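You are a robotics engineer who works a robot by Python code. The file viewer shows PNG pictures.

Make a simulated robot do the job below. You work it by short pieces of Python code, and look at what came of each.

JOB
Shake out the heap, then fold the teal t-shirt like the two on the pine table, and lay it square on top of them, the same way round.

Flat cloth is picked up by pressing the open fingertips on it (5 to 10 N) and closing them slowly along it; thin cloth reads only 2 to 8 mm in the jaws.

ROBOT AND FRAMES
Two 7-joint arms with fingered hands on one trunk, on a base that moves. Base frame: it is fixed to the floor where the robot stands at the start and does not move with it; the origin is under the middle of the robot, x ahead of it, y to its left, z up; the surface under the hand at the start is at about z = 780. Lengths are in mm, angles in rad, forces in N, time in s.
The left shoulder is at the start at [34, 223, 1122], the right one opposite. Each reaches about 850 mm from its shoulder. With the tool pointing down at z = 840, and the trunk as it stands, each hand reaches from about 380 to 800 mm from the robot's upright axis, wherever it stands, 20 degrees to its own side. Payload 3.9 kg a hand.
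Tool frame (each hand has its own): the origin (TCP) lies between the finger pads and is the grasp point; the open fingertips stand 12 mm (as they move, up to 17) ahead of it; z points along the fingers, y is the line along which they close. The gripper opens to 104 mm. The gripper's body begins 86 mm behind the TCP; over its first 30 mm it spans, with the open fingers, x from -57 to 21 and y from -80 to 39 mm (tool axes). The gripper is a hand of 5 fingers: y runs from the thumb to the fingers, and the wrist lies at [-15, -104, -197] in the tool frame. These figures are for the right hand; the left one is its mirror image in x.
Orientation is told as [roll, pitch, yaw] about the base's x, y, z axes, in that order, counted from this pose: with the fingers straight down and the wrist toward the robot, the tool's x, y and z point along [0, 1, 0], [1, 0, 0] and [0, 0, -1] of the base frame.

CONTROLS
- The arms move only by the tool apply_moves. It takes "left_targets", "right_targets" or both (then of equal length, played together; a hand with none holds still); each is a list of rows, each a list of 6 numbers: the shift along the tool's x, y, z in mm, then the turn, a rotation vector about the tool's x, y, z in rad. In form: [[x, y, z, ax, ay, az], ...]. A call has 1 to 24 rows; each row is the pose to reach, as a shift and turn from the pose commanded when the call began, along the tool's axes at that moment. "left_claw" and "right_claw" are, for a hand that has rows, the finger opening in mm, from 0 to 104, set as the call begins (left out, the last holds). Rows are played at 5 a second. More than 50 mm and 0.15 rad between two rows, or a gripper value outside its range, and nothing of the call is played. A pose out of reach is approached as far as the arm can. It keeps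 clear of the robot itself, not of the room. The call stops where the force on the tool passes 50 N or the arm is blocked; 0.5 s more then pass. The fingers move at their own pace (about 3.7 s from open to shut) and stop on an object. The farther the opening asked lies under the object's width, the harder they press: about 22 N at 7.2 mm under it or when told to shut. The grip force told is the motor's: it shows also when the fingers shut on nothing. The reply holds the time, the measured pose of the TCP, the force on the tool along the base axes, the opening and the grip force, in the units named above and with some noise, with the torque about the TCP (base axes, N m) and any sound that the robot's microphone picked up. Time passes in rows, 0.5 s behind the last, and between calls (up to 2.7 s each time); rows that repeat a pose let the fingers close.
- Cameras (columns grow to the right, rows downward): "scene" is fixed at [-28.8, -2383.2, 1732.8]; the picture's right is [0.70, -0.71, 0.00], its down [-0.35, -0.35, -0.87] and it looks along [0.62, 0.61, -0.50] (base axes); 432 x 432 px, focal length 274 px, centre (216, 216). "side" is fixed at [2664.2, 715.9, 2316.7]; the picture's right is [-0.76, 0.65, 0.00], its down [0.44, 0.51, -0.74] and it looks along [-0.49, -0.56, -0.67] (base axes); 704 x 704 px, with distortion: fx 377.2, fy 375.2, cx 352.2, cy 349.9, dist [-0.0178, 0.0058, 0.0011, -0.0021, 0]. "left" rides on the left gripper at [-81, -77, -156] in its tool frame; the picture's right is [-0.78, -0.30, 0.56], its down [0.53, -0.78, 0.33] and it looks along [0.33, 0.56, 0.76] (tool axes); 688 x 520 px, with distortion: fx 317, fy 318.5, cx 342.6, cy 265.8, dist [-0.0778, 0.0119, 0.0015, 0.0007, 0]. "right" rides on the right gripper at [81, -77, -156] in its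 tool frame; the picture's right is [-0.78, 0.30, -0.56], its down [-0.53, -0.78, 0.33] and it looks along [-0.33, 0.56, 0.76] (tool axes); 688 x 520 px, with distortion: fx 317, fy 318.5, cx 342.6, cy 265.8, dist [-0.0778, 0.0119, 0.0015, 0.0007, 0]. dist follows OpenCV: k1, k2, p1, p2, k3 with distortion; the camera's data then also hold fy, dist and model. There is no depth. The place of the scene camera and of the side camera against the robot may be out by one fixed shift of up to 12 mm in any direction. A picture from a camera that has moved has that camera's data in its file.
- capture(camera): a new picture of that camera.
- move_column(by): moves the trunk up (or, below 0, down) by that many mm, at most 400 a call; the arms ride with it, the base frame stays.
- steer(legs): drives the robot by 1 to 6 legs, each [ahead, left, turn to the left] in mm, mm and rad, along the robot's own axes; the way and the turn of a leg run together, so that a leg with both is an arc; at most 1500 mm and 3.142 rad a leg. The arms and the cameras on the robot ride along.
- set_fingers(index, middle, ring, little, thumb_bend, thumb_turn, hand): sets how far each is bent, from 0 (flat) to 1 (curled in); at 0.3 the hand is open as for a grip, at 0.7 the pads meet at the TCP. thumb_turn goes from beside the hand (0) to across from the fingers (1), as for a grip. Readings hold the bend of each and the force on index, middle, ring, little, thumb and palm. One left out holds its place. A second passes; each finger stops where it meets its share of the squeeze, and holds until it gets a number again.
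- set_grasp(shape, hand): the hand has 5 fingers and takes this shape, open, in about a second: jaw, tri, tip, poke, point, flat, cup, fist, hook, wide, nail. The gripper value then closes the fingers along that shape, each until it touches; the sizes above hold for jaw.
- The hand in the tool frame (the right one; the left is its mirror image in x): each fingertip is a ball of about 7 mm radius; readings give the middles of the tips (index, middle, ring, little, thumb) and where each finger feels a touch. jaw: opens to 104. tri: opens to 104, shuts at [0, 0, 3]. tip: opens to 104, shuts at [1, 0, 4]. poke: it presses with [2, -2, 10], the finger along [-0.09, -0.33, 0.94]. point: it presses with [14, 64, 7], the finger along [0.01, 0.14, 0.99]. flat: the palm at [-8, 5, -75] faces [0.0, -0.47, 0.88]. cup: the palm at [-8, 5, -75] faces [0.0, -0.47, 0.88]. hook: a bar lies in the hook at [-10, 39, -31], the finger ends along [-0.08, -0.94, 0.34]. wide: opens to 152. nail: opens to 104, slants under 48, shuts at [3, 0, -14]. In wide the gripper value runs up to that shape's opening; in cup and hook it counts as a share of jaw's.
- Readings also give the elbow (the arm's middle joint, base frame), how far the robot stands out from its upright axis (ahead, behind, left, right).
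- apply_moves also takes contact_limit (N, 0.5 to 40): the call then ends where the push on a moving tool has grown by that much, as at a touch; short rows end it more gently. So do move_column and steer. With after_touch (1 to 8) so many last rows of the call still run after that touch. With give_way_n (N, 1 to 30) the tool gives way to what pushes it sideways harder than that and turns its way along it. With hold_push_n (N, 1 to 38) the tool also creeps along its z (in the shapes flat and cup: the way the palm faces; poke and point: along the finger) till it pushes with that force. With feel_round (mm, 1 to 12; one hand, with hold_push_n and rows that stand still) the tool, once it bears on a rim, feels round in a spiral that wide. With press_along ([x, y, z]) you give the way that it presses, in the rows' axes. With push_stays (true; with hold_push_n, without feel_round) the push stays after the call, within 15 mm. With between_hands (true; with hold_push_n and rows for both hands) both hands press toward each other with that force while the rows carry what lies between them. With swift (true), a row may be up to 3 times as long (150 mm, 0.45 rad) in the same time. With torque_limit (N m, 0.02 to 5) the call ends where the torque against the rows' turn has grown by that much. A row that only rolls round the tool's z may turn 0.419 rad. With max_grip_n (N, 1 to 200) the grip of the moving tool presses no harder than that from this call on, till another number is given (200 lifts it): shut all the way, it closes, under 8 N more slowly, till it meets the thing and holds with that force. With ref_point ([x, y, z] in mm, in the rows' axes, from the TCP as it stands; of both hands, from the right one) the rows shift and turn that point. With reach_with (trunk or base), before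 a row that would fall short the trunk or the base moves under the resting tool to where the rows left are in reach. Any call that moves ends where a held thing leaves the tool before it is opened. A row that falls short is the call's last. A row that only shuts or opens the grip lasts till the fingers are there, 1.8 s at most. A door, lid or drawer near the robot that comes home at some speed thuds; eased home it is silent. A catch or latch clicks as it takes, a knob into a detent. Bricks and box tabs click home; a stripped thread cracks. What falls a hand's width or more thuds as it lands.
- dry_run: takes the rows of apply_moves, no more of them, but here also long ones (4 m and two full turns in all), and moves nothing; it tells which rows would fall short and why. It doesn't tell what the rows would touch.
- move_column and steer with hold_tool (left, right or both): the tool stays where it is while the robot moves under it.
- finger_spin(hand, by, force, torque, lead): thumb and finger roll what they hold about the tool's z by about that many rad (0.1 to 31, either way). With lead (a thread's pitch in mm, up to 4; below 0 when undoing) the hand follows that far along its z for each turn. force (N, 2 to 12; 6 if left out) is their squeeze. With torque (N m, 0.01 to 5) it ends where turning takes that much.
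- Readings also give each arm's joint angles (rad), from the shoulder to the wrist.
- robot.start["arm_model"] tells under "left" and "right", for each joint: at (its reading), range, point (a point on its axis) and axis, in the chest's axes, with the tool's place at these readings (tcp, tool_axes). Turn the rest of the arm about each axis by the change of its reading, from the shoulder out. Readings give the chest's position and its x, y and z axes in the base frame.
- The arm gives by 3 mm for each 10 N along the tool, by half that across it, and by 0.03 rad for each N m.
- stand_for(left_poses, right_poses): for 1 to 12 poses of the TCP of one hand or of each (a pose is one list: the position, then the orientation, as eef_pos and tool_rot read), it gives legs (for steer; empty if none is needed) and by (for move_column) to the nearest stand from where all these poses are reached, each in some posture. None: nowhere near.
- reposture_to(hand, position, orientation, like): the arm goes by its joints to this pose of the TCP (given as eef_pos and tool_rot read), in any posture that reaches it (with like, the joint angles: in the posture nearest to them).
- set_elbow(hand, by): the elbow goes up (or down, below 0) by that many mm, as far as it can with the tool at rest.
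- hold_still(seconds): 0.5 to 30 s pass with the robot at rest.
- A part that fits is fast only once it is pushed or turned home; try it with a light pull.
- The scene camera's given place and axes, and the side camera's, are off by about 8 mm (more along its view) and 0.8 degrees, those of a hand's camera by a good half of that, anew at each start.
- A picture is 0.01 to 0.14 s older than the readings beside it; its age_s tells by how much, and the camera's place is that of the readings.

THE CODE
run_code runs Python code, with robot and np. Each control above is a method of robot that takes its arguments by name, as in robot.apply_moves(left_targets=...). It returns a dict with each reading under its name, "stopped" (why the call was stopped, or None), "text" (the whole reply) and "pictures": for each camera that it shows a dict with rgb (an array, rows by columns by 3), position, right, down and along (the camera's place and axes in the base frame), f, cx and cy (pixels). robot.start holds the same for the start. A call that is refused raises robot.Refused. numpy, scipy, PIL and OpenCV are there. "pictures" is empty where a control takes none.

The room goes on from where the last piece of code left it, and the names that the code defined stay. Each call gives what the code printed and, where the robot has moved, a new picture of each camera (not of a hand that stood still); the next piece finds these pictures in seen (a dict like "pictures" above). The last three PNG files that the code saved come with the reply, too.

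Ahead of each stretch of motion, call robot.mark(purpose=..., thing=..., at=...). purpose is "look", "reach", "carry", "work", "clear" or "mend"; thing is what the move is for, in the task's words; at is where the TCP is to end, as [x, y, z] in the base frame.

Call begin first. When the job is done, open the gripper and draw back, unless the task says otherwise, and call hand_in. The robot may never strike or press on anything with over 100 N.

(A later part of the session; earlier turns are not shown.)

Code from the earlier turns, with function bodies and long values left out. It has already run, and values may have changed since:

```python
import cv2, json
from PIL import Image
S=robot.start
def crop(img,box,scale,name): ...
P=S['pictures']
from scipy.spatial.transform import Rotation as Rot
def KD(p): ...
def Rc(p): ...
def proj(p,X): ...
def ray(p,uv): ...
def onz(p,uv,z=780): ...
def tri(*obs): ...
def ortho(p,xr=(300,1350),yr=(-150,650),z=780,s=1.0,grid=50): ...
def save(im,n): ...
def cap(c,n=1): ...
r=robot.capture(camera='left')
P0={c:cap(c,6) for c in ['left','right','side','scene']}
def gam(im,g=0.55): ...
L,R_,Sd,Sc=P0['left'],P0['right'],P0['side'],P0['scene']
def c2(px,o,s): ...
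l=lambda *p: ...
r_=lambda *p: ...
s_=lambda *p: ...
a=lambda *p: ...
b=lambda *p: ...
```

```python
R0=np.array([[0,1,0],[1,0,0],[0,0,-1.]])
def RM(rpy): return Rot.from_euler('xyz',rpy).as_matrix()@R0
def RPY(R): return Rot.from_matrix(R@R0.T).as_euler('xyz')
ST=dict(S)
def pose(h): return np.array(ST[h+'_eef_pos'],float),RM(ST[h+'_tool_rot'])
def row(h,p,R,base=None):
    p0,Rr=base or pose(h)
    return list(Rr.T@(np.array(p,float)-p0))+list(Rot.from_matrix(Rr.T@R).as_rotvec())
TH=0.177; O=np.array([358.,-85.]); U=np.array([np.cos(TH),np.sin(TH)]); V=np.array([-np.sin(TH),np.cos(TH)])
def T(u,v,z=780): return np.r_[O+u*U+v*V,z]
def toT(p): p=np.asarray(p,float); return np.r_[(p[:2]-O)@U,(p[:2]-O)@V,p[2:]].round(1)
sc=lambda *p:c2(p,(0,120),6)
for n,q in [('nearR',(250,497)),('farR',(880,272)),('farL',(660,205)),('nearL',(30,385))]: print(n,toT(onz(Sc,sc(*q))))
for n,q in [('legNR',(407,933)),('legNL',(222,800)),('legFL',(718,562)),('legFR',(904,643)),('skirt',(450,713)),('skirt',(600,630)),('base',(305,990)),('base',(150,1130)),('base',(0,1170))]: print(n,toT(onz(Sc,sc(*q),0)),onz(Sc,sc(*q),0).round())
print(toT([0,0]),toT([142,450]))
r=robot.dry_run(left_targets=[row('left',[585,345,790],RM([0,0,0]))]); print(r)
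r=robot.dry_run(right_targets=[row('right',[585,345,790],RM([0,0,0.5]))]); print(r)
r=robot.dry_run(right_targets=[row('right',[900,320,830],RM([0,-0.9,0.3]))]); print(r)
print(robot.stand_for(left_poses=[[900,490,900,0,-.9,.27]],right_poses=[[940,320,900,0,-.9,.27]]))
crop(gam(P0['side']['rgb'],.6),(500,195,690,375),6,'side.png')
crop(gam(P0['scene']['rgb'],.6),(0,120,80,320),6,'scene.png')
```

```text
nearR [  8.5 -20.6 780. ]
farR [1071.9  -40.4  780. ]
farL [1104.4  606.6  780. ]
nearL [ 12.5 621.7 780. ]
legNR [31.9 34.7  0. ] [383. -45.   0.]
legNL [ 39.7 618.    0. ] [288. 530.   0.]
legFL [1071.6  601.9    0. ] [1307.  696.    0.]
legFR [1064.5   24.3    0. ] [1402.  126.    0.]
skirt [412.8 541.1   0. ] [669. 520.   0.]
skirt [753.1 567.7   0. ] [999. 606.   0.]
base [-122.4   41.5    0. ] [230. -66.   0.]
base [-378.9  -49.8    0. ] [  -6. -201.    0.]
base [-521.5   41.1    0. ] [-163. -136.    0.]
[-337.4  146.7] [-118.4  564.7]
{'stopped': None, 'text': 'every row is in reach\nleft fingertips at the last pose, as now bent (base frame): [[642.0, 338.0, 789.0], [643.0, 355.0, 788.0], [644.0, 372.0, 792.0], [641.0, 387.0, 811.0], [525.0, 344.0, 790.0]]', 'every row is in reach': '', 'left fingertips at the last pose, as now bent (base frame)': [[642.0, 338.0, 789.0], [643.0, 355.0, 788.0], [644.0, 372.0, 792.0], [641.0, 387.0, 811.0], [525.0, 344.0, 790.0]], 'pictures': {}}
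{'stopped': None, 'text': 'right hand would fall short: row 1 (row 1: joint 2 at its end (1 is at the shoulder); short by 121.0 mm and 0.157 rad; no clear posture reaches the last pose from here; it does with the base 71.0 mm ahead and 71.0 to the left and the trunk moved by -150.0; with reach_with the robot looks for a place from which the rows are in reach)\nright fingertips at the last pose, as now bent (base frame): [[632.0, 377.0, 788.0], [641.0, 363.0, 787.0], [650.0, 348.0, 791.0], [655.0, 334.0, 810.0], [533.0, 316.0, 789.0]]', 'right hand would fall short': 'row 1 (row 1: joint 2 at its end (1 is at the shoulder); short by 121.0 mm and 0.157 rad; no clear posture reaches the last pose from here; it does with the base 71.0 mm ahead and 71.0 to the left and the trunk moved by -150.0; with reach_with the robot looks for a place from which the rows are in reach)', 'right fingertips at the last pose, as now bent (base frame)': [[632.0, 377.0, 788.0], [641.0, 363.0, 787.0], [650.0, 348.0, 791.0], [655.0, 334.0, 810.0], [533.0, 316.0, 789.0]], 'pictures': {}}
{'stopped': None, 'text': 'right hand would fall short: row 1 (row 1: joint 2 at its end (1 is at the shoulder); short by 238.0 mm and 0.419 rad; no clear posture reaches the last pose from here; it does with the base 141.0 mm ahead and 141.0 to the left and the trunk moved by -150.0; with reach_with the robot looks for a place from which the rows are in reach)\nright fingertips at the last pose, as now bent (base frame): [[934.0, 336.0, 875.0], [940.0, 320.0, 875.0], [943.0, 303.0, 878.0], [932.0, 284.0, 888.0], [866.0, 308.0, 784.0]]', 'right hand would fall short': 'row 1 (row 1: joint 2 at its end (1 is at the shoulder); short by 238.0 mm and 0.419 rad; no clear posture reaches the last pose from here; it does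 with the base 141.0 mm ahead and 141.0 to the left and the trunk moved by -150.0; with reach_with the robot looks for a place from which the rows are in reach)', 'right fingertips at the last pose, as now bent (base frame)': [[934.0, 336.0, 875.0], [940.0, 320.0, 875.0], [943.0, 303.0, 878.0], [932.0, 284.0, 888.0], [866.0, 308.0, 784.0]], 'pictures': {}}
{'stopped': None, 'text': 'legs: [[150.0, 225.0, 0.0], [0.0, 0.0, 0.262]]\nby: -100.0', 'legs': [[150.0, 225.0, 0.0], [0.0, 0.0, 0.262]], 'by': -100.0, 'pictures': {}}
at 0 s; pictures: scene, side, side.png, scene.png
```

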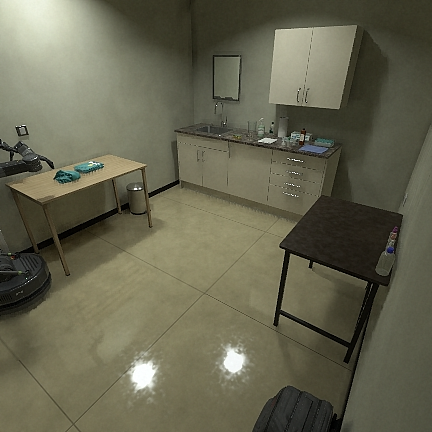

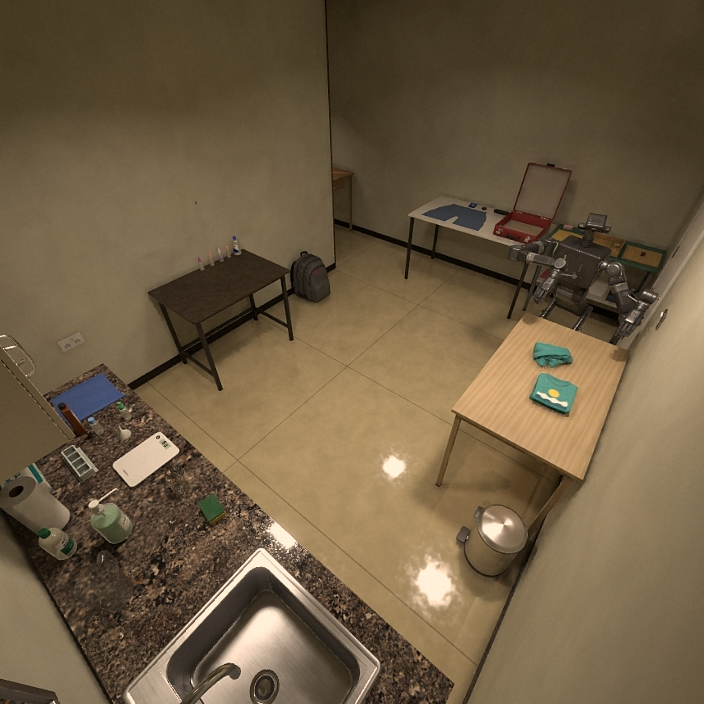

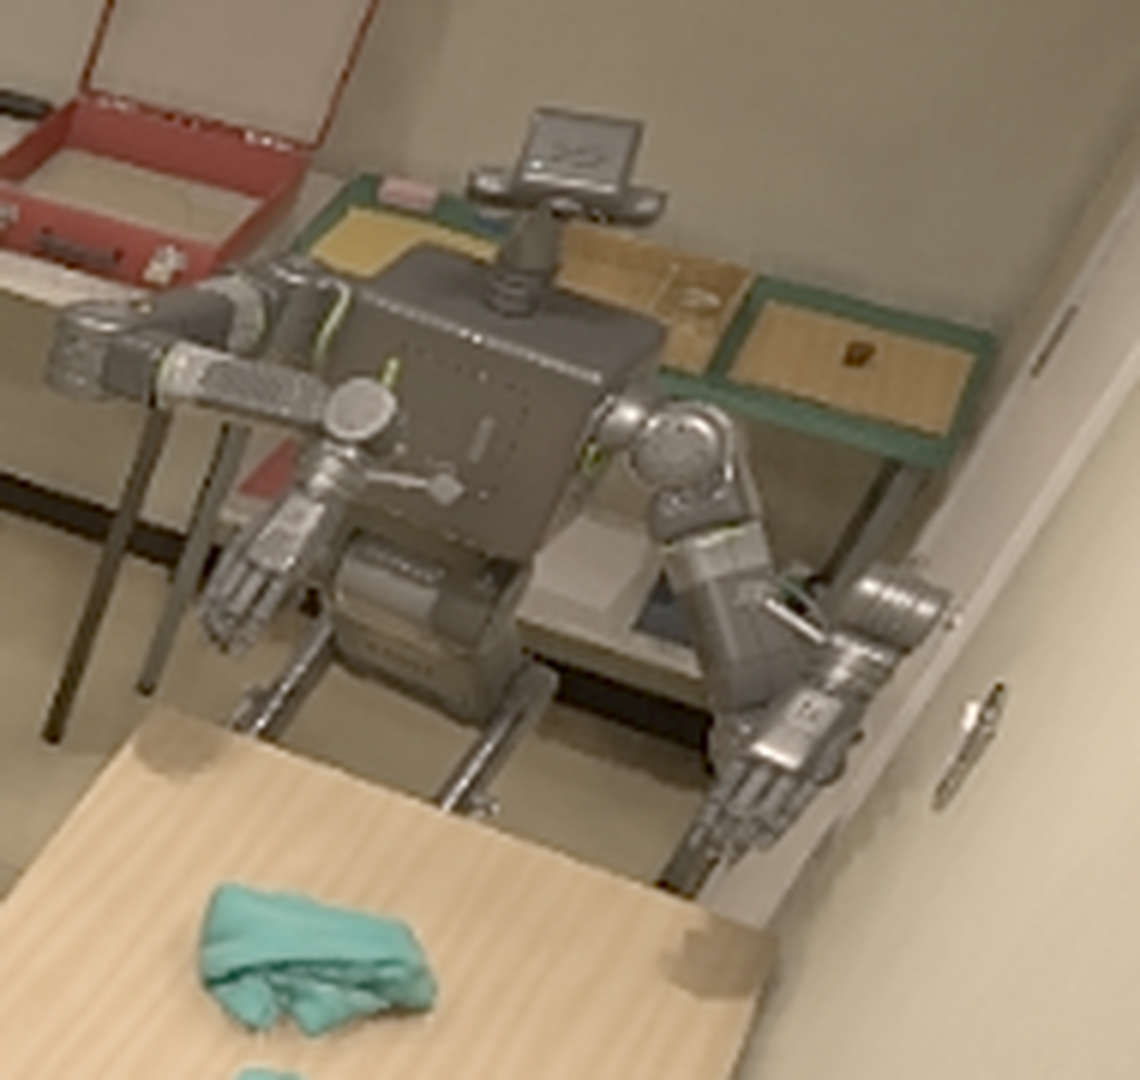

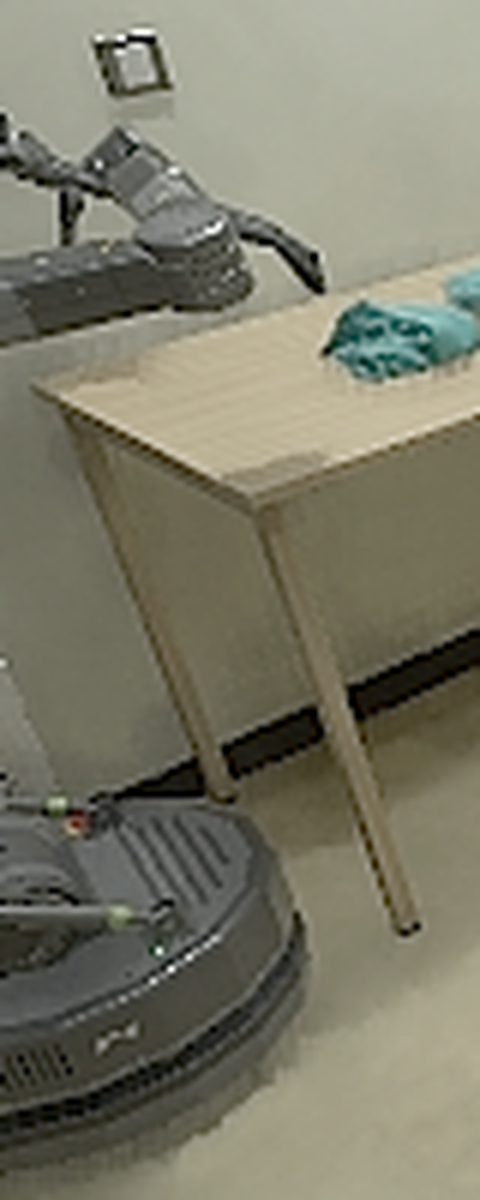

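```python
def upd(r,show=True):
    for k,v in r.items():
        if k not in('pictures','text'): ST[k]=v
    if show: brief(r)
    return r
def brief(r=None):
    if r is not None and r.get('stopped'): print('STOPPED',r['stopped']); print(r['text'][:400])
    elif r is not None:
        ex=[l for l in r['text'].split('\n') if not l.startswith(('left_','right_','time','trunk travel','robot x','stands out','chest'))]
        if ex: print(ex)
    b=ST['robot x, y, heading']
    print('t',ST['time'],'base',toT(b[:2]),round(b[2]-TH-np.pi/2,3),'chest',toT(ST['chest position']),ST['trunk travel left (down, up)'])
    for h in('left','right'):
        print(h,toT(ST[h+'_eef_pos']),np.round(RPYW(RM(ST[h+'_tool_rot'])),2),'F',ST[h+'_ft_force'],'w',ST[h+'_width'],ST[h+'_finger_force'],ST[h+'_finger forces'],'elb',toT(ST[h+'_elbow']),'q',np.round(ST[h+'_joint angles'],2))
HW=TH+np.pi/2   # working heading: facing the wall
RW=Rot.from_euler('z',HW).as_matrix()
def RMW(rpy): return RW@RM(rpy)
def RPYW(R): return RPY(RW.T@R)
robot.mark(purpose='reach',thing='heap (teal t-shirt)',at=[585,345,800])
r=upd(robot.steer(legs=[[-2,-148,0.178],[0,-550,1.571],[40,-280,0]]))
print(r['text'])
```

```text
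['cut short: leg 2']
t 7.5 base [ 277.5 -287.6] 0.045 chest [ 281.1 -294.1 1124.7] [-240.0, 151.0]
left [-206.8   90.   971.6] [-0.    0.    0.05] F [0.3, -0.1, -0.2] w 103.7 0.0 [0.0, 0.0, 0.0, 0.0, 0.1, 0.0] elb [-173.1 -167.1  912. ] q [ 0.49  0.74  0.54  2.    0.85 -2.   -0.07]
right [233.5 186.8 994. ] [-0.    0.    0.04] F [0.0, 0.2, -0.4] w 103.7 0.1 [0.0, 0.0, 0.1, 0.0, 0.1, 0.1] elb [ 554.3   77.6 1146. ] q [ 1.72  0.26 -1.42  1.82 -2.12  1.69 -1.65]
time: 7.5
left_eef_pos: [138.6, -32.8, 971.6]
left_tool_rot: [-0.002, 0.002, 1.793]
left_ft_force: [0.3, -0.1, -0.2]
left_moment: [0.04, 0.04, 0.03]
left_width: 103.7
left_finger_force: 0.0
left_shape: jaw
left_bend: [0.3, 0.3, 0.3, 0.3, 0.3, 0.97]
left_finger forces: [0.0, 0.0, 0.0, 0.0, 0.1, 0.0]
left_fingertips: [[-6.3, 58.2, 2.9], [10.7, 58.7, 3.6], [28.0, 59.0, -0.2], [42.8, 56.6, -19.3], [-0.6, -59.5, 2.5]]
left_joint angles: [0.487, 0.737, 0.541, 2.004, 0.85, -2.005, -0.072]
left_elbow: [217.0, -280.0, 912.0]
right_eef_pos: [555.0, 140.0, 994.0]
right_tool_rot: [-0.002, 0.003, 1.791]
right_ft_force: [0.0, 0.2, -0.4]
right_moment: [-0.01, 0.0, 0.01]
right_width: 103.7
right_finger_force: 0.1
right_shape: jaw
right_bend: [0.3, 0.3, 0.3, 0.3, 0.3, 0.97]
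right_finger forces: [0.0, 0.0, 0.1, 0.0, 0.1, 0.1]
right_fingertips: [[6.3, 58.3, 2.8], [-10.6, 58.6, 4.1], [-28.6, 58.3, -0.3], [-42.6, 56.9, -18.9], [0.5, -59.0, 2.1]]
right_joint angles: [1.721, 0.258, -1.419, 1.822, -2.115, 1.691, -1.653]
right_elbow: [890.0, 89.0, 1146.0]
trunk travel left (down, up): [-240.0, 151.0]
robot x, y, heading: [681.8, -319.2, 1.793]
stands out: [550.0, 400.0, 540.0, 340.0]
chest position: [686.5, -325.0, 1124.7]
chest axes: [[-0.2184, 0.9722, -0.0843], [-0.9756, -0.2193, -0.002], [-0.0205, 0.0818, 0.9964]]
cut short: leg 2
at 8 s; pictures: scene, right, left, side
```

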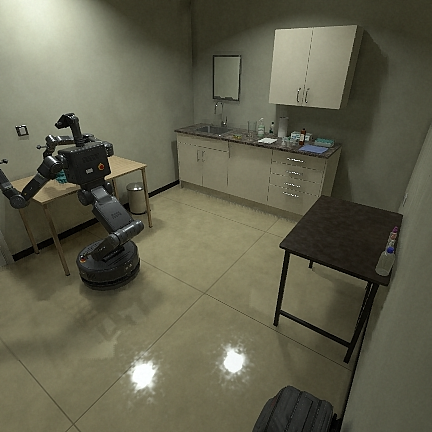

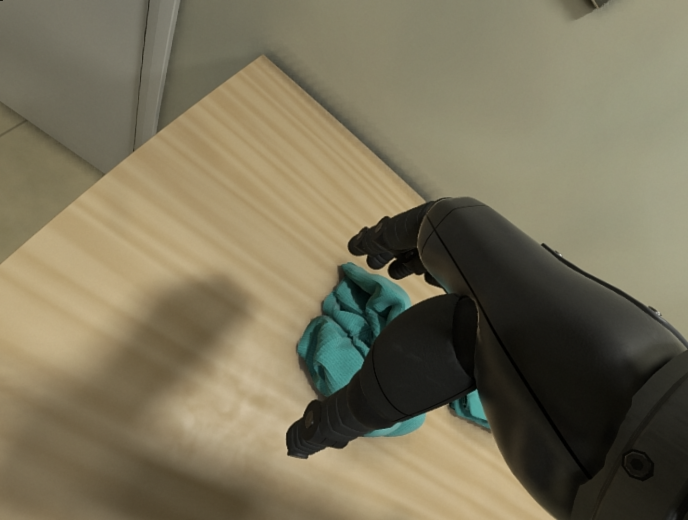

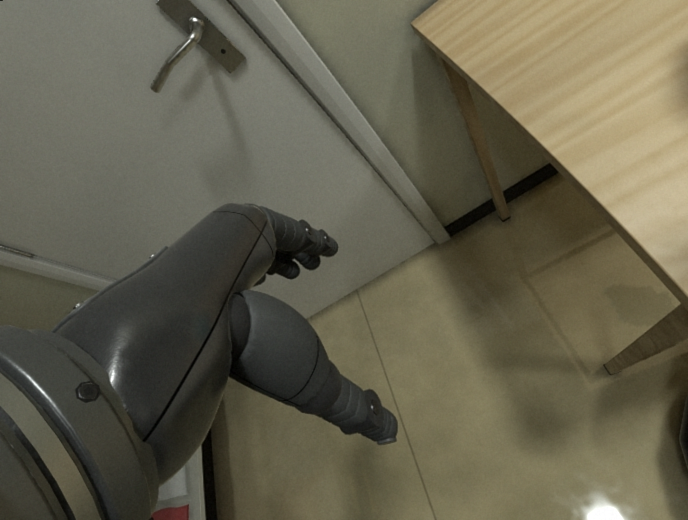

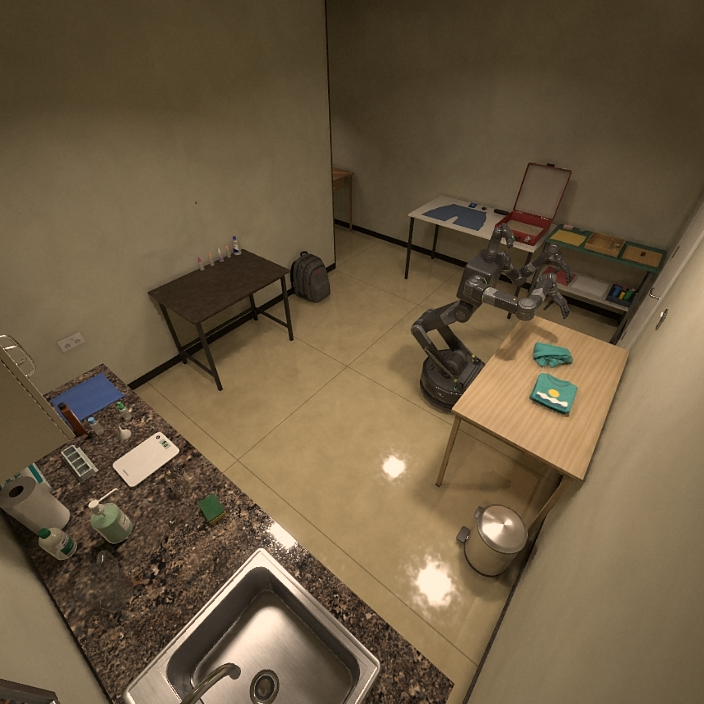

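```python
print(r['stopped'], {k:v for k,v in r.items() if 'cut' in k})
P1={c:cap(c,4) for c in ['left','right','side']}
d=np.abs(P1['side']['rgb'].astype(int)-P0['side']['rgb']).max(2)
print('side diff on far table part',d[400:480,460:600].max(),d[345:400,535:580].max())
def orthoT(p,ur=(-50,850),vr=(-50,700),z=780,s=1.2,grid=50):
    # seen from the robot at the long side: u to the right, v up
    us=np.arange(ur[0],ur[1],1/s);vs=np.arange(vr[1],vr[0],-1/s)
    uu,vv=np.meshgrid(us,vs)
    X=np.stack([O[0]+uu*U[0]+vv*V[0],O[1]+uu*U[1]+vv*V[1],np.full(uu.shape,float(z))],-1)
    uv=proj(p,X).astype(np.float32)
    im=cv2.remap(np.ascontiguousarray(p['rgb']),uv[...,0],uv[...,1],cv2.INTER_CUBIC)
    if grid:
        o=im.copy()
        gu=range(int(np.ceil(ur[0]/grid)*grid),int(ur[1]),grid);gv=range(int(np.ceil(vr[0]/grid)*grid),int(vr[1]),grid)
        for u in gu: c=int((u-ur[0])*s);cv2.line(o,(c,0),(c,im.shape[0]),(255,255,255),1)
        for v in gv: q=int((vr[1]-v)*s);cv2.line(o,(0,q),(im.shape[1],q),(255,255,255),1)
        im=cv2.addWeighted(im,.8,o,.2,0)
        for u in gu: cv2.putText(im,str(u),(int((u-ur[0])*s)+2,12),0,.4,(255,255,0),1)
        for v in gv: cv2.putText(im,str(v),(2,int((vr[1]-v)*s)-2),0,.4,(255,255,0),1)
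    return im
print('corners',toT(onz(P1['right'],(263,55))),toT(onz(P1['left'],(411,23))))
crop(gam(P1['right']['rgb'],.8),(285,250,435,410),7,'right.png')
save(orthoT(P1['right']),'o.png')
save(orthoT(P1['left']),'o2.png')
```

```text
None {'cut short': 'leg 2'}
side diff on far table part 22 10
corners [  2.8 650.4 780. ] [  1.2 641.9 780. ]
at 8 s; pictures: right.png, o.png, o2.png
```

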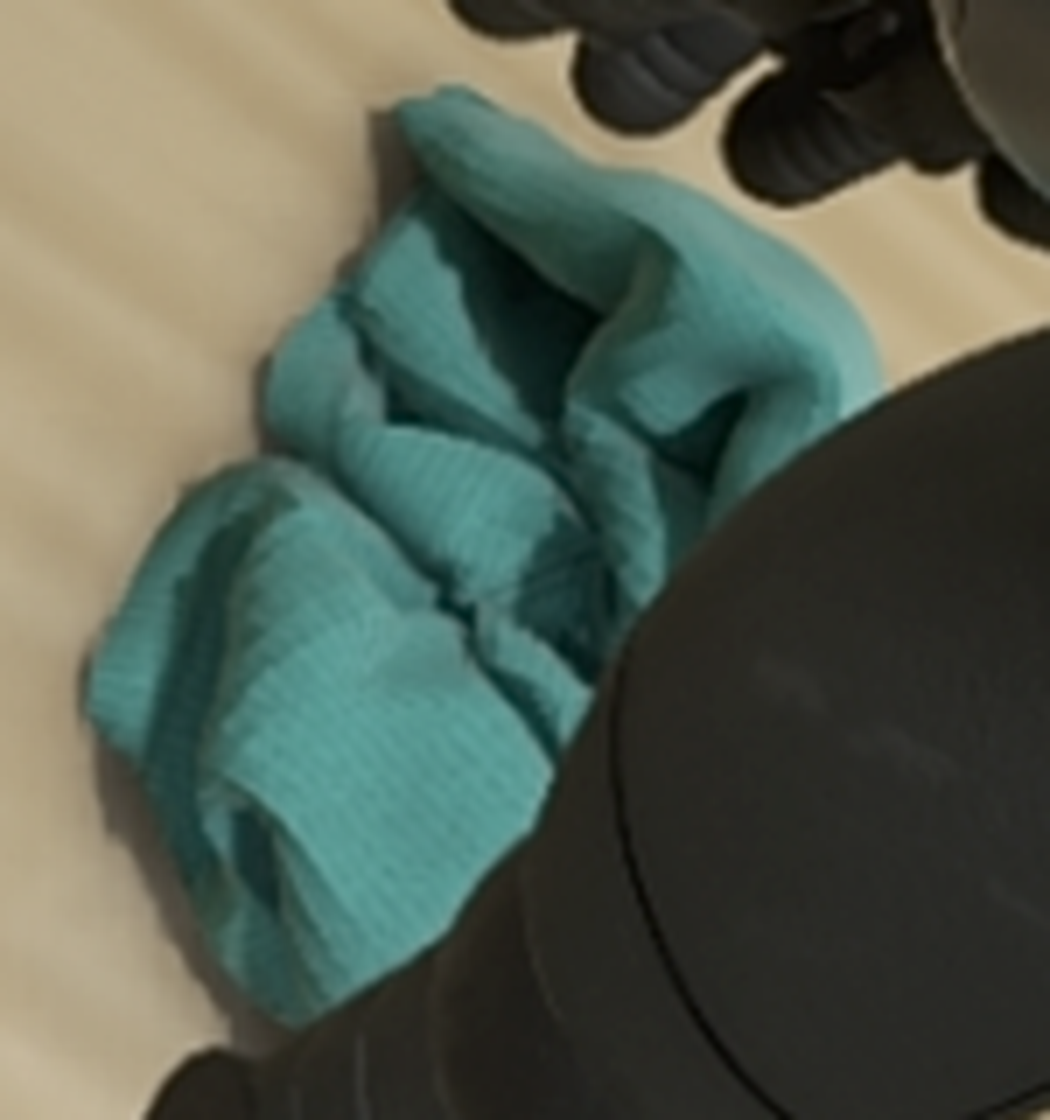

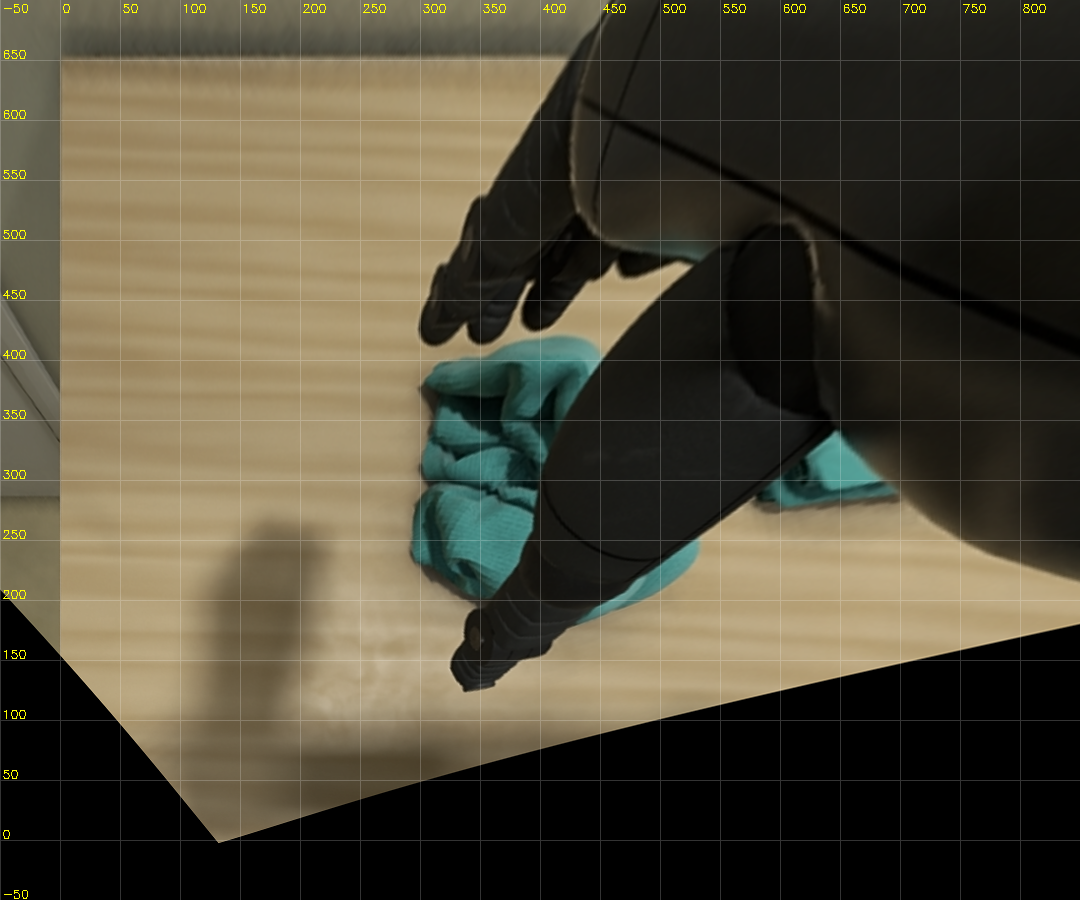

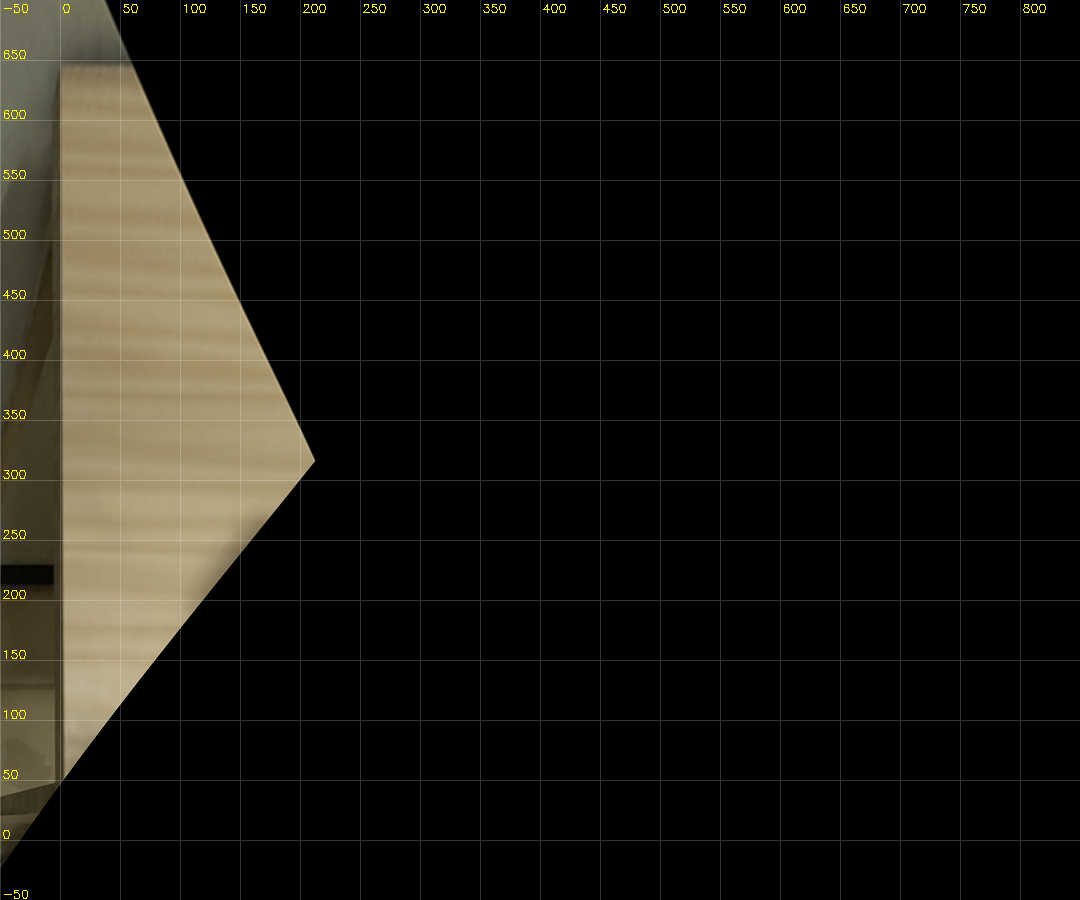

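```python
a=lambda *p:c2(p,(400,0),6); b=lambda *p:c2(p,(10,25),5); c=lambda *p:c2(p,(285,250),7)
R1=P1['right']
def tt(n,*o):
    X,e=tri(*o); print(n,toT(X),e); return X
tt('corner',(L,a(385,1003)),(R_,b(85,480)),(R1,c(400,110)))
tt('lowtip',(L,a(300,1045)),(R_,b(42,410)))
tt('hem other',(L,a(160,970)),(R_,b(88,360)))
tt('stitch',(L,a(388,915)),(R_,b(170,450)))
tt('kink',(L,a(355,660)),(R_,b(372,310)),(R1,c(610,315)))
tt('peak',(L,a(275,425)),(R_,b(505,170)),(R1,c(750,395)))
tt('fold',(L,a(525,830)),(R_,b(345,555)),(R1,c(345,295)))
AM=S['arm_model']
def fk(h,q):
    m=AM[h];P_=np.array(m['point'],float);A=np.array(m['axis'],float);A/=np.linalg.norm(A,axis=1,keepdims=True)
    R=np.eye(3);t=np.zeros(3);pts=[];axs=[]
    for i in range(7):
        pts.append(R@P_[i]+t);axs.append(R@A[i])
        Ri=Rot.from_rotvec(A[i]*(q[i]-m['at'][i])).as_matrix()
        t=t+R@(P_[i]-Ri@P_[i]);R=R@Ri
    return R@np.array(m['tcp'])+t,R@np.array(m['tool_axes']).T,np.array(pts),np.array(axs)
def chest(): return np.array(ST['chest position'],float),np.array(ST['chest axes'],float).T
def fkw(h,q,ch=None):
    cp,cR=ch or chest();p,R,pts,ax=fk(h,q); return cp+cR@p,cR@R,cp+pts@cR.T,ax@cR.T
for h in('left','right'):
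    p,R,pts,_=fkw(h,ST[h+'_joint angles']);print(p.round(),ST[h+'_eef_pos'],RPY(R).round(3),pts[3].round(),ST[h+'_elbow'])
def ik(h,p,R,q0,ch=None,it=60):
    q=np.array(q0,float);rg=np.array(AM[h]['range'])
    for i in range(it):
        pp,RR,pts,ax=fkw(h,q,ch)
        e=np.r_[(p-pp)/300,Rot.from_matrix(R@RR.T).as_rotvec()]
        if np.linalg.norm(e)<1e-3:break
        J=np.vstack([np.cross(ax,pp-pts).T/300,ax.T]);w=np.ones(7)
        for k in range(3):
            Jw=J*w;dq=w*(Jw.T@np.linalg.solve(Jw@Jw.T+1e-3*np.eye(6),e))
            hit=((q<=rg[:,0]+1e-6)&(dq<0))|((q>=rg[:,1]-1e-6)&(dq>0))
            if not hit.any():break
            w[hit]=0
        dq*=min(1,.3/(np.abs(dq).max()+1e-9));q=np.clip(q+dq,rg[:,0],rg[:,1])
    return q,np.linalg.norm(e[:3])*300,np.linalg.norm(e[3:]),pts
def track(h,path,ch=None,every=3):
    q=ST[h+'_joint angles']
    for i,(p,R) in enumerate(path):
        q,ep,er,pts=ik(h,p,R,q,ch)
        if i%every==0 or i==len(path)-1 or ep>3: print(h,i,toT(p).round(),'err',round(ep),round(er,2),'q',q.round(2),'elb',toT(pts[3]).round(),'wr',toT(pts[5]).round())
    return q
from scipy.spatial.transform import Slerp
def line(a,b,step=45,ang=0.14,n=None):
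    (p0,Ra),(p1,Rb)=a,b
    th=Rot.from_matrix(Ra.T@Rb).as_rotvec()
    n=n or max(1,int(np.ceil(max(np.linalg.norm(p1-p0)/step,np.linalg.norm(th)/ang))))
    return [(p0+(p1-p0)*k/n,Ra@Rot.from_rotvec(th*k/n).as_matrix()) for k in range(1,n+1)]
def through(start,wps,**k):
    out=[];cur=start
    for w in wps: out+=line(cur,w,**k);cur=w
    return out
g=(T(298,388,797),RMW([0,0,0]))
path=through(pose('right'),[g,(T(380,250,1400),RMW([0,-0.9,0.5]))])
track('right',path)
print(robot.dry_run(right_targets=[row('right',*g),row('right',*path[-1])])['text'])
```

```text
corner [298.7 376.9 792.6] [1.3, 4.5, 3.6]
lowtip [305.3 393.5 795.7] [2.0, 2.0]
hem other [332.8 399.3 796.6] [8.1, 8.1]
stitch [303.2 366.1 808. ] [0.8, 0.8]
kink [338.8 338.5 832.8] [3.1, 6.1, 4.7]
peak [358.5 322.8 866.3] [3.1, 5.9, 7.2]
fold [306.5 332.  793. ] [0.7, 4.5, 3.9]
[140. -34. 974.] [138.6, -32.8, 971.6] [1.000e-03 1.000e-03 1.792e+00] [ 217. -280.  912.] [217.0, -280.0, 912.0]
[557. 140. 996.] [555.0, 140.0, 994.0] [1.000e-03 1.000e-03 1.791e+00] [ 890.   89. 1147.] [890.0, 89.0, 1146.0]
right 0 [243. 216. 966.] err 0 0.0 q [ 1.67  0.28 -1.46  1.75 -2.17  1.61 -1.71] elb [ 560.   78. 1130.] wr [ 261.  112. 1163.]
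right 3 [270. 302. 881.] err 0 0.0 q [ 1.54  0.29 -1.55  1.46 -2.29  1.34 -1.86] elb [ 564.   75. 1087.] wr [ 287.  198. 1079.]
right 6 [298. 388. 797.] err 0 0.0 q [ 1.42  0.17 -1.57  0.96 -2.3   1.02 -2.08] elb [ 525.   73. 1047.] wr [313. 284. 994.]
right 9 [316. 358. 926.] err 0 0.0 q [ 1.58  0.43 -1.53  1.48 -2.37  1.13 -1.96] elb [ 611.   64. 1100.] wr [ 352.  221. 1099.]
right 12 [ 333.  329. 1055.] err 0 0.0 q [ 1.73  0.61 -1.44  1.75 -2.35  1.15 -2.  ] elb [ 663.   41. 1147.] wr [ 392.  167. 1198.]
right 15 [ 351.  299. 1185.] err 0 0.0 q [ 1.89  0.72 -1.32  1.86 -2.24  1.12 -2.11] elb [ 696.   13. 1187.] wr [ 432.  121. 1291.]
right 18 [ 368.  270. 1314.] err 0 0.0 q [ 2.04  0.78 -1.19  1.81 -2.09  1.05 -2.29] elb [ 711.  -11. 1221.] wr [ 473.   84. 1382.]
right 20 [ 380.  250. 1400.] err 0 0.0 q [ 2.13  0.78 -1.12  1.71 -1.98  0.99 -2.44] elb [ 711.  -21. 1243.] wr [ 498.   65. 1441.]
every row is in reach
right fingertips at the last pose, as now bent (base frame): [[662.0, 254.0, 1444.0], [674.0, 265.0, 1445.0], [689.0, 274.0, 1447.0], [711.0, 270.0, 1457.0], [712.0, 200.0, 1353.0]]
at 8 s; pictures: scene, side
```

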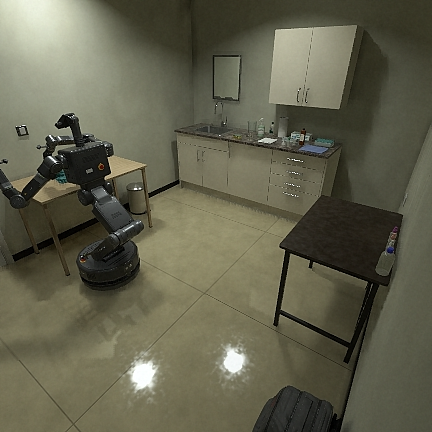

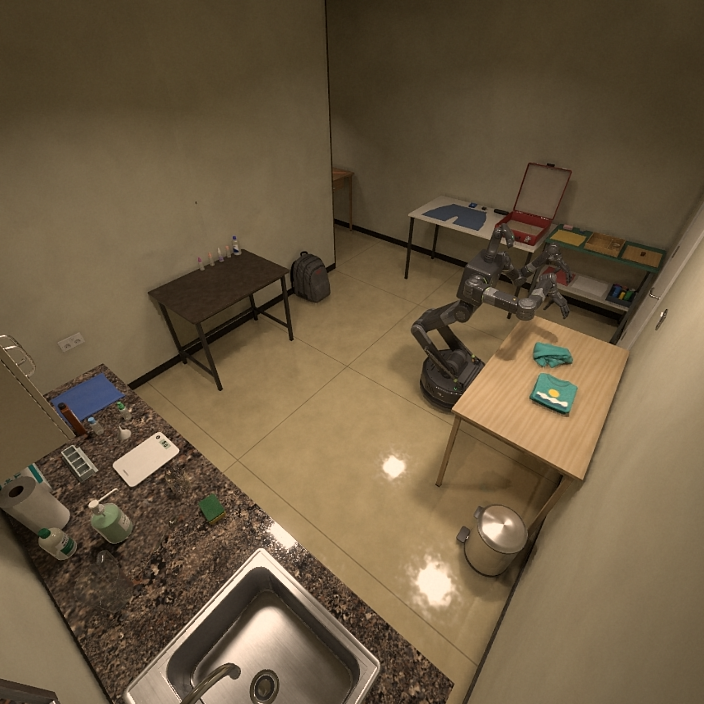

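```python
from scipy.interpolate import PchipInterpolator
def smooth(start,wps,step=45,ang=0.14,n=None):
    Ps=np.array([start[0]]+[w[0] for w in wps],float);Rs=[start[1]]+[w[1] for w in wps]
    seg=[max(np.linalg.norm(Ps[i+1]-Ps[i])/step,Rot.from_matrix(Rs[i].T@Rs[i+1]).magnitude()/ang,1e-3) for i in range(len(wps))]
    s=np.r_[0,np.cumsum(seg)];f=PchipInterpolator(s,Ps) if len(wps)>1 else (lambda t:Ps[0]+np.outer(t/s[-1],Ps[1]-Ps[0]))
    sl=Slerp(s,Rot.from_matrix(Rs));t=np.linspace(0,s[-1],400);PP=f(t);RR=sl(t)
    d=np.maximum(np.linalg.norm(np.diff(PP,axis=0),axis=1)/step,(RR[:-1].inv()*RR[1:]).magnitude()/ang)+1e-9
    c=np.r_[0,np.cumsum(d)];n=n or max(1,int(np.ceil(c[-1]-1e-3)))
    tt_=np.clip(np.interp(np.linspace(0,c[-1],n+1)[1:],c,t),0,s[-1])
    return list(zip(f(tt_),sl(tt_).as_matrix()))
def plan(left=None,right=None,step=45,ang=0.14,n=None):
    W={h:w for h,w in(('left',left),('right',right)) if w}
    n=max([n or 0]+[len(smooth(pose(h),w,step,ang)) for h,w in W.items()])
    return {h:smooth(pose(h),w,step,ang,n) for h,w in W.items()}
def rowsof(pl,a=0,b=None): return {h+'_targets':[row(h,*x) for x in p[a:b]] for h,p in pl.items()}
def dry(pl):
    n=len(next(iter(pl.values())));idx=np.unique(np.linspace(0,n-1,min(n,24)).round().astype(int))
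    print(n,'rows:',robot.dry_run(**rowsof({h:[p[i] for i in idx] for h,p in pl.items()}))['text'].split('\n')[:-len(pl)])
def play(pl,hold=0,**kw):
    pl={h:p+[p[-1]]*hold for h,p in pl.items()};n=len(next(iter(pl.values())))
    k=int(np.ceil(n/24));cuts=np.linspace(0,n,k+1).round().astype(int)
    for a_,b_ in zip(cuts[:-1],cuts[1:]):
        r=upd(robot.apply_moves(**rowsof(pl,a_,b_),**kw),show=False)
        if r['stopped']:break
    brief(r);return r
def W(u,v,z,r=0,p=0,y=0): return (T(u,v,z),RMW([r,p,y]))
def mark(purpose,thing,w): robot.mark(purpose=purpose,thing=thing,at=[float(x) for x in (w[0] if isinstance(w,tuple) else w)])
mark('reach','hem corner of the teal t-shirt',W(306,381,792))
pl=plan(right=[W(285,360,900,0,0,-0.25),W(300,381,850,0,0,-0.3)]);dry(pl)
r=play(pl,right_claw=62)
print(ST['right_fingertips'])
p=cap('right',3);P2={'right':p}
crop(gam(p['rgb'],.8),(230,180,480,430),4.5,'right.png')
```

```text
6 rows: ['every row is in reach']
["right joints allow a turn about the tool's z of: [0.698, -0.873]"]
t 9.9 base [ 277.5 -287.6] 0.045 chest [ 281.3 -293.4 1124.7] [-240.0, 151.0]
left [-206.4   90.   971.7] [-0.    0.    0.05] F [-0.1, 0.0, -0.3] w 103.7 0.0 [0.1, 0.1, 0.0, 0.0, 0.1, 0.0] elb [-173.1 -167.1  912. ] q [ 0.49  0.74  0.54  2.    0.85 -2.01 -0.07]
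right [301.4 380.8 850.7] [ 0.   0.  -0.3] F [-0.2, -0.2, 0.0] w 62.6 0.0 [0.0, 0.0, 0.0, 0.0, 0.0, 0.1] elb [ 518.   79. 1079.] q [ 1.52  0.14 -1.58  1.03 -2.3   1.29 -1.79]
[[6.1, 38.5, 4.1], [-10.7, 38.3, 3.9], [-27.4, 39.6, 0.0], [-41.6, 40.2, -13.2], [1.3, -38.4, 2.6]]
at 10 s; pictures: scene, right, side, right.png
```

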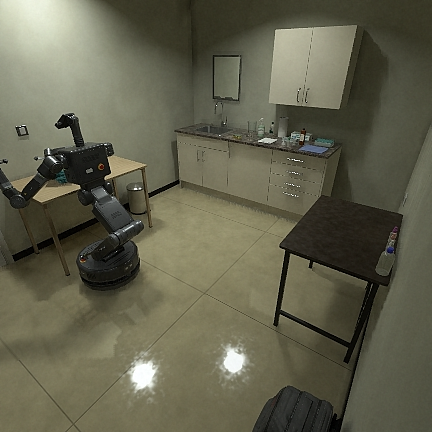

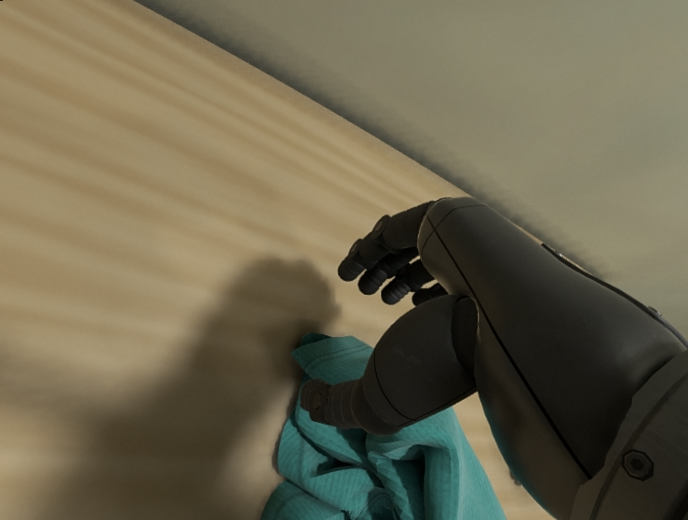

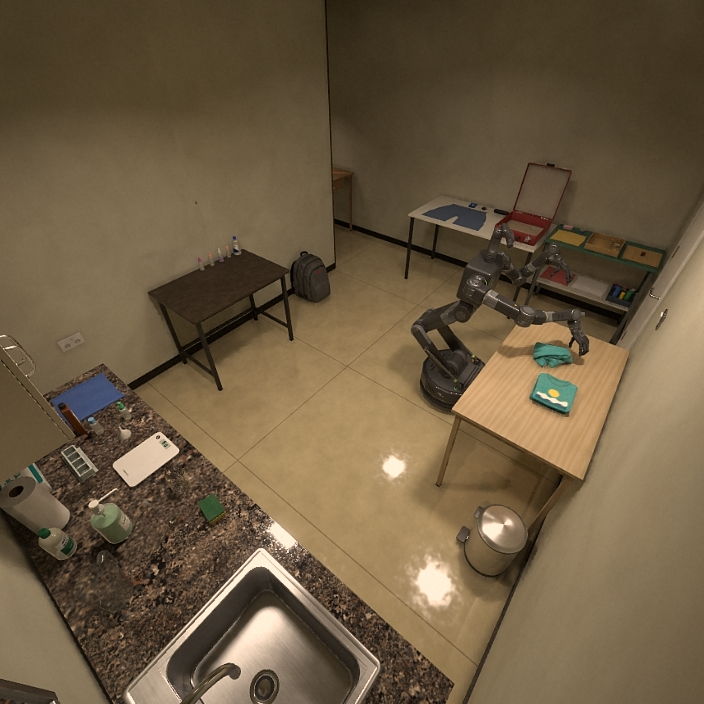

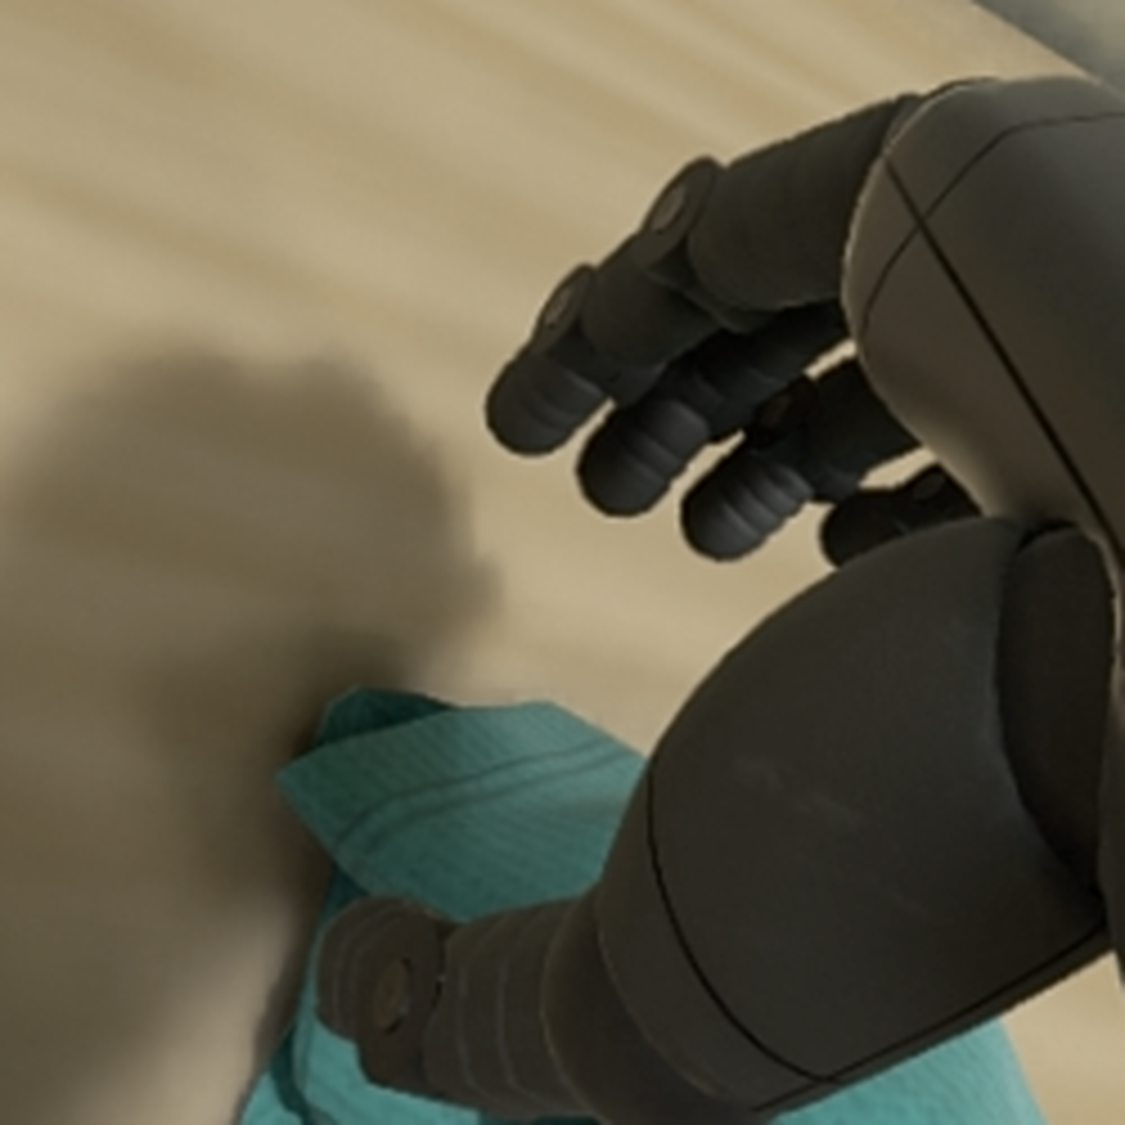

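```python
d=lambda *p:c2(p,(230,180),4.5);R2=P2['right']
tt('corner',(L,a(385,1003)),(R_,b(85,480)),(R2,d(277,775)))
tt('corner',(R_,b(85,480)),(R2,d(277,775)))
tt('corner',(R1,c(400,110)),(R2,d(277,775)))
tt('lowtip',(L,a(300,1045)),(R2,d(355,688)))
tt('hem other',(L,a(160,970)),(R2,d(550,700)))
tt('stitch',(L,a(388,915)),(R_,b(170,450)),(R2,d(338,848)))
def tips(h,pp=None):
    p,R=pp or pose(h);return p+np.array(ST[h+'_fingertips'])@R.T
print((proj(R2,tips('right'))-[230,180]+.5)*4.5)
for x in tips('right',W(306,384,792,0,0,-.3)):print(toT(x))
```

```text
corner [294.5 375.5 798.2] [1.9, 2.8, 4.3]
corner [284.9 368.1 817. ] [1.2, 1.2]
corner [298.3 372.4 792.5] [1.2, 1.2]
lowtip [313.3 390.6 783. ] [0.8, 0.8]
hem other [356.  396.4 782.7] [0.1, 0.1]
stitch [302.8 364.1 807.6] [1.9, 2.5, 3.9]
[[532.12731269 415.67839408]
 [617.8112321  475.06800359]
 [716.59606517 516.81176181]
 [843.55173131 537.78947666]
 [385.66033287 942.14611384]]
[311.5 422.6 787.9]
[327.5 417.4 788.1]
[343.9 413.7 792. ]
[357.6 410.1 805.2]
[293.4 347.7 789.4]
at 10 s; pictures: none, as the robot has not moved
```

```python
mark('reach','hem corner of the teal t-shirt',W(311,380,792))
r=play(plan(right=[W(308,381,815,0,0.12,-0.3)]))
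r=play(plan(right=[W(311,380,794,0,0.12,-0.3)],step=8),contact_limit=4)
p=cap('right',2);crop(gam(p['rgb'],.7),(230,180,480,480),4,'right.png')
```

```text
["right joints allow a turn about the tool's z of: [0.524, -0.698]"]
t 10.5 base [ 277.5 -287.6] 0.045 chest [ 281.2 -292.9 1124.7] [-240.0, 151.0]
left [-206.5   90.5  971.7] [-0.    0.    0.05] F [-0.1, -0.1, -0.3] w 103.7 0.2 [0.0, 0.1, 0.1, 0.0, 0.0, 0.0] elb [-173.1 -167.1  912. ] q [ 0.49  0.74  0.54  2.    0.85 -2.01 -0.07]
right [308.1 380.8 814.7] [-0.    0.12 -0.3 ] F [0.1, 0.0, 0.0] w 62.6 0.1 [0.0, 0.0, 0.0, 0.0, 0.0, 0.1] elb [ 505.5   77.2 1063. ] q [ 1.47  0.11 -1.56  0.87 -2.2   1.24 -1.91]
STOPPED stopped in row 3 (right hand): the force on the tool changed by as much as was asked; the commanded pose now lies on the row's line, as far along as the tool got
time: 12.5
left_eef_pos: [139.0, -32.6, 971.6]
left_tool_rot: [-0.002, 0.003, 1.793]
left_ft_force: [0.2, 0.1, -0.4]
left_moment: [0.02, 0.02, 0.01]
left_width: 103.7
left_finger_force: 0.0
left_shape: jaw
left_bend: [0.3, 0.3, 0.3, 0.3, 0.3, 0.97]
left_finger forces: [0.0, 0.0, 0.1, 0.1, 0.1, 0.0]
left_fingertips: [[-6.3, 58.2, 2.9], [10.7, 58.7, 3.6], [28.0, 59.0, -0.2], [42.8, 56.6, -19.3], [-0
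t 12.5 base [ 277.5 -287.6] 0.045 chest [ 281.3 -293.5 1124.7] [-240.0, 151.0]
left [-206.4   90.1  971.6] [-0.    0.    0.05] F [0.2, 0.1, -0.4] w 103.7 0.0 [0.0, 0.0, 0.1, 0.1, 0.1, 0.0] elb [-173.1 -167.1  912. ] q [ 0.49  0.74  0.54  2.    0.85 -2.01 -0.07]
right [310.9 380.7 796.2] [-0.    0.11 -0.3 ] F [-0.1, -0.2, 0.9] w 62.4 0.0 [1.1, 0.0, 0.0, 0.0, 0.1, 0.0] elb [ 504.2   75.4 1054. ] q [ 1.44  0.1  -1.57  0.85 -2.22  1.2  -1.9 ]
at 12 s; pictures: scene, right, side, right.png
```

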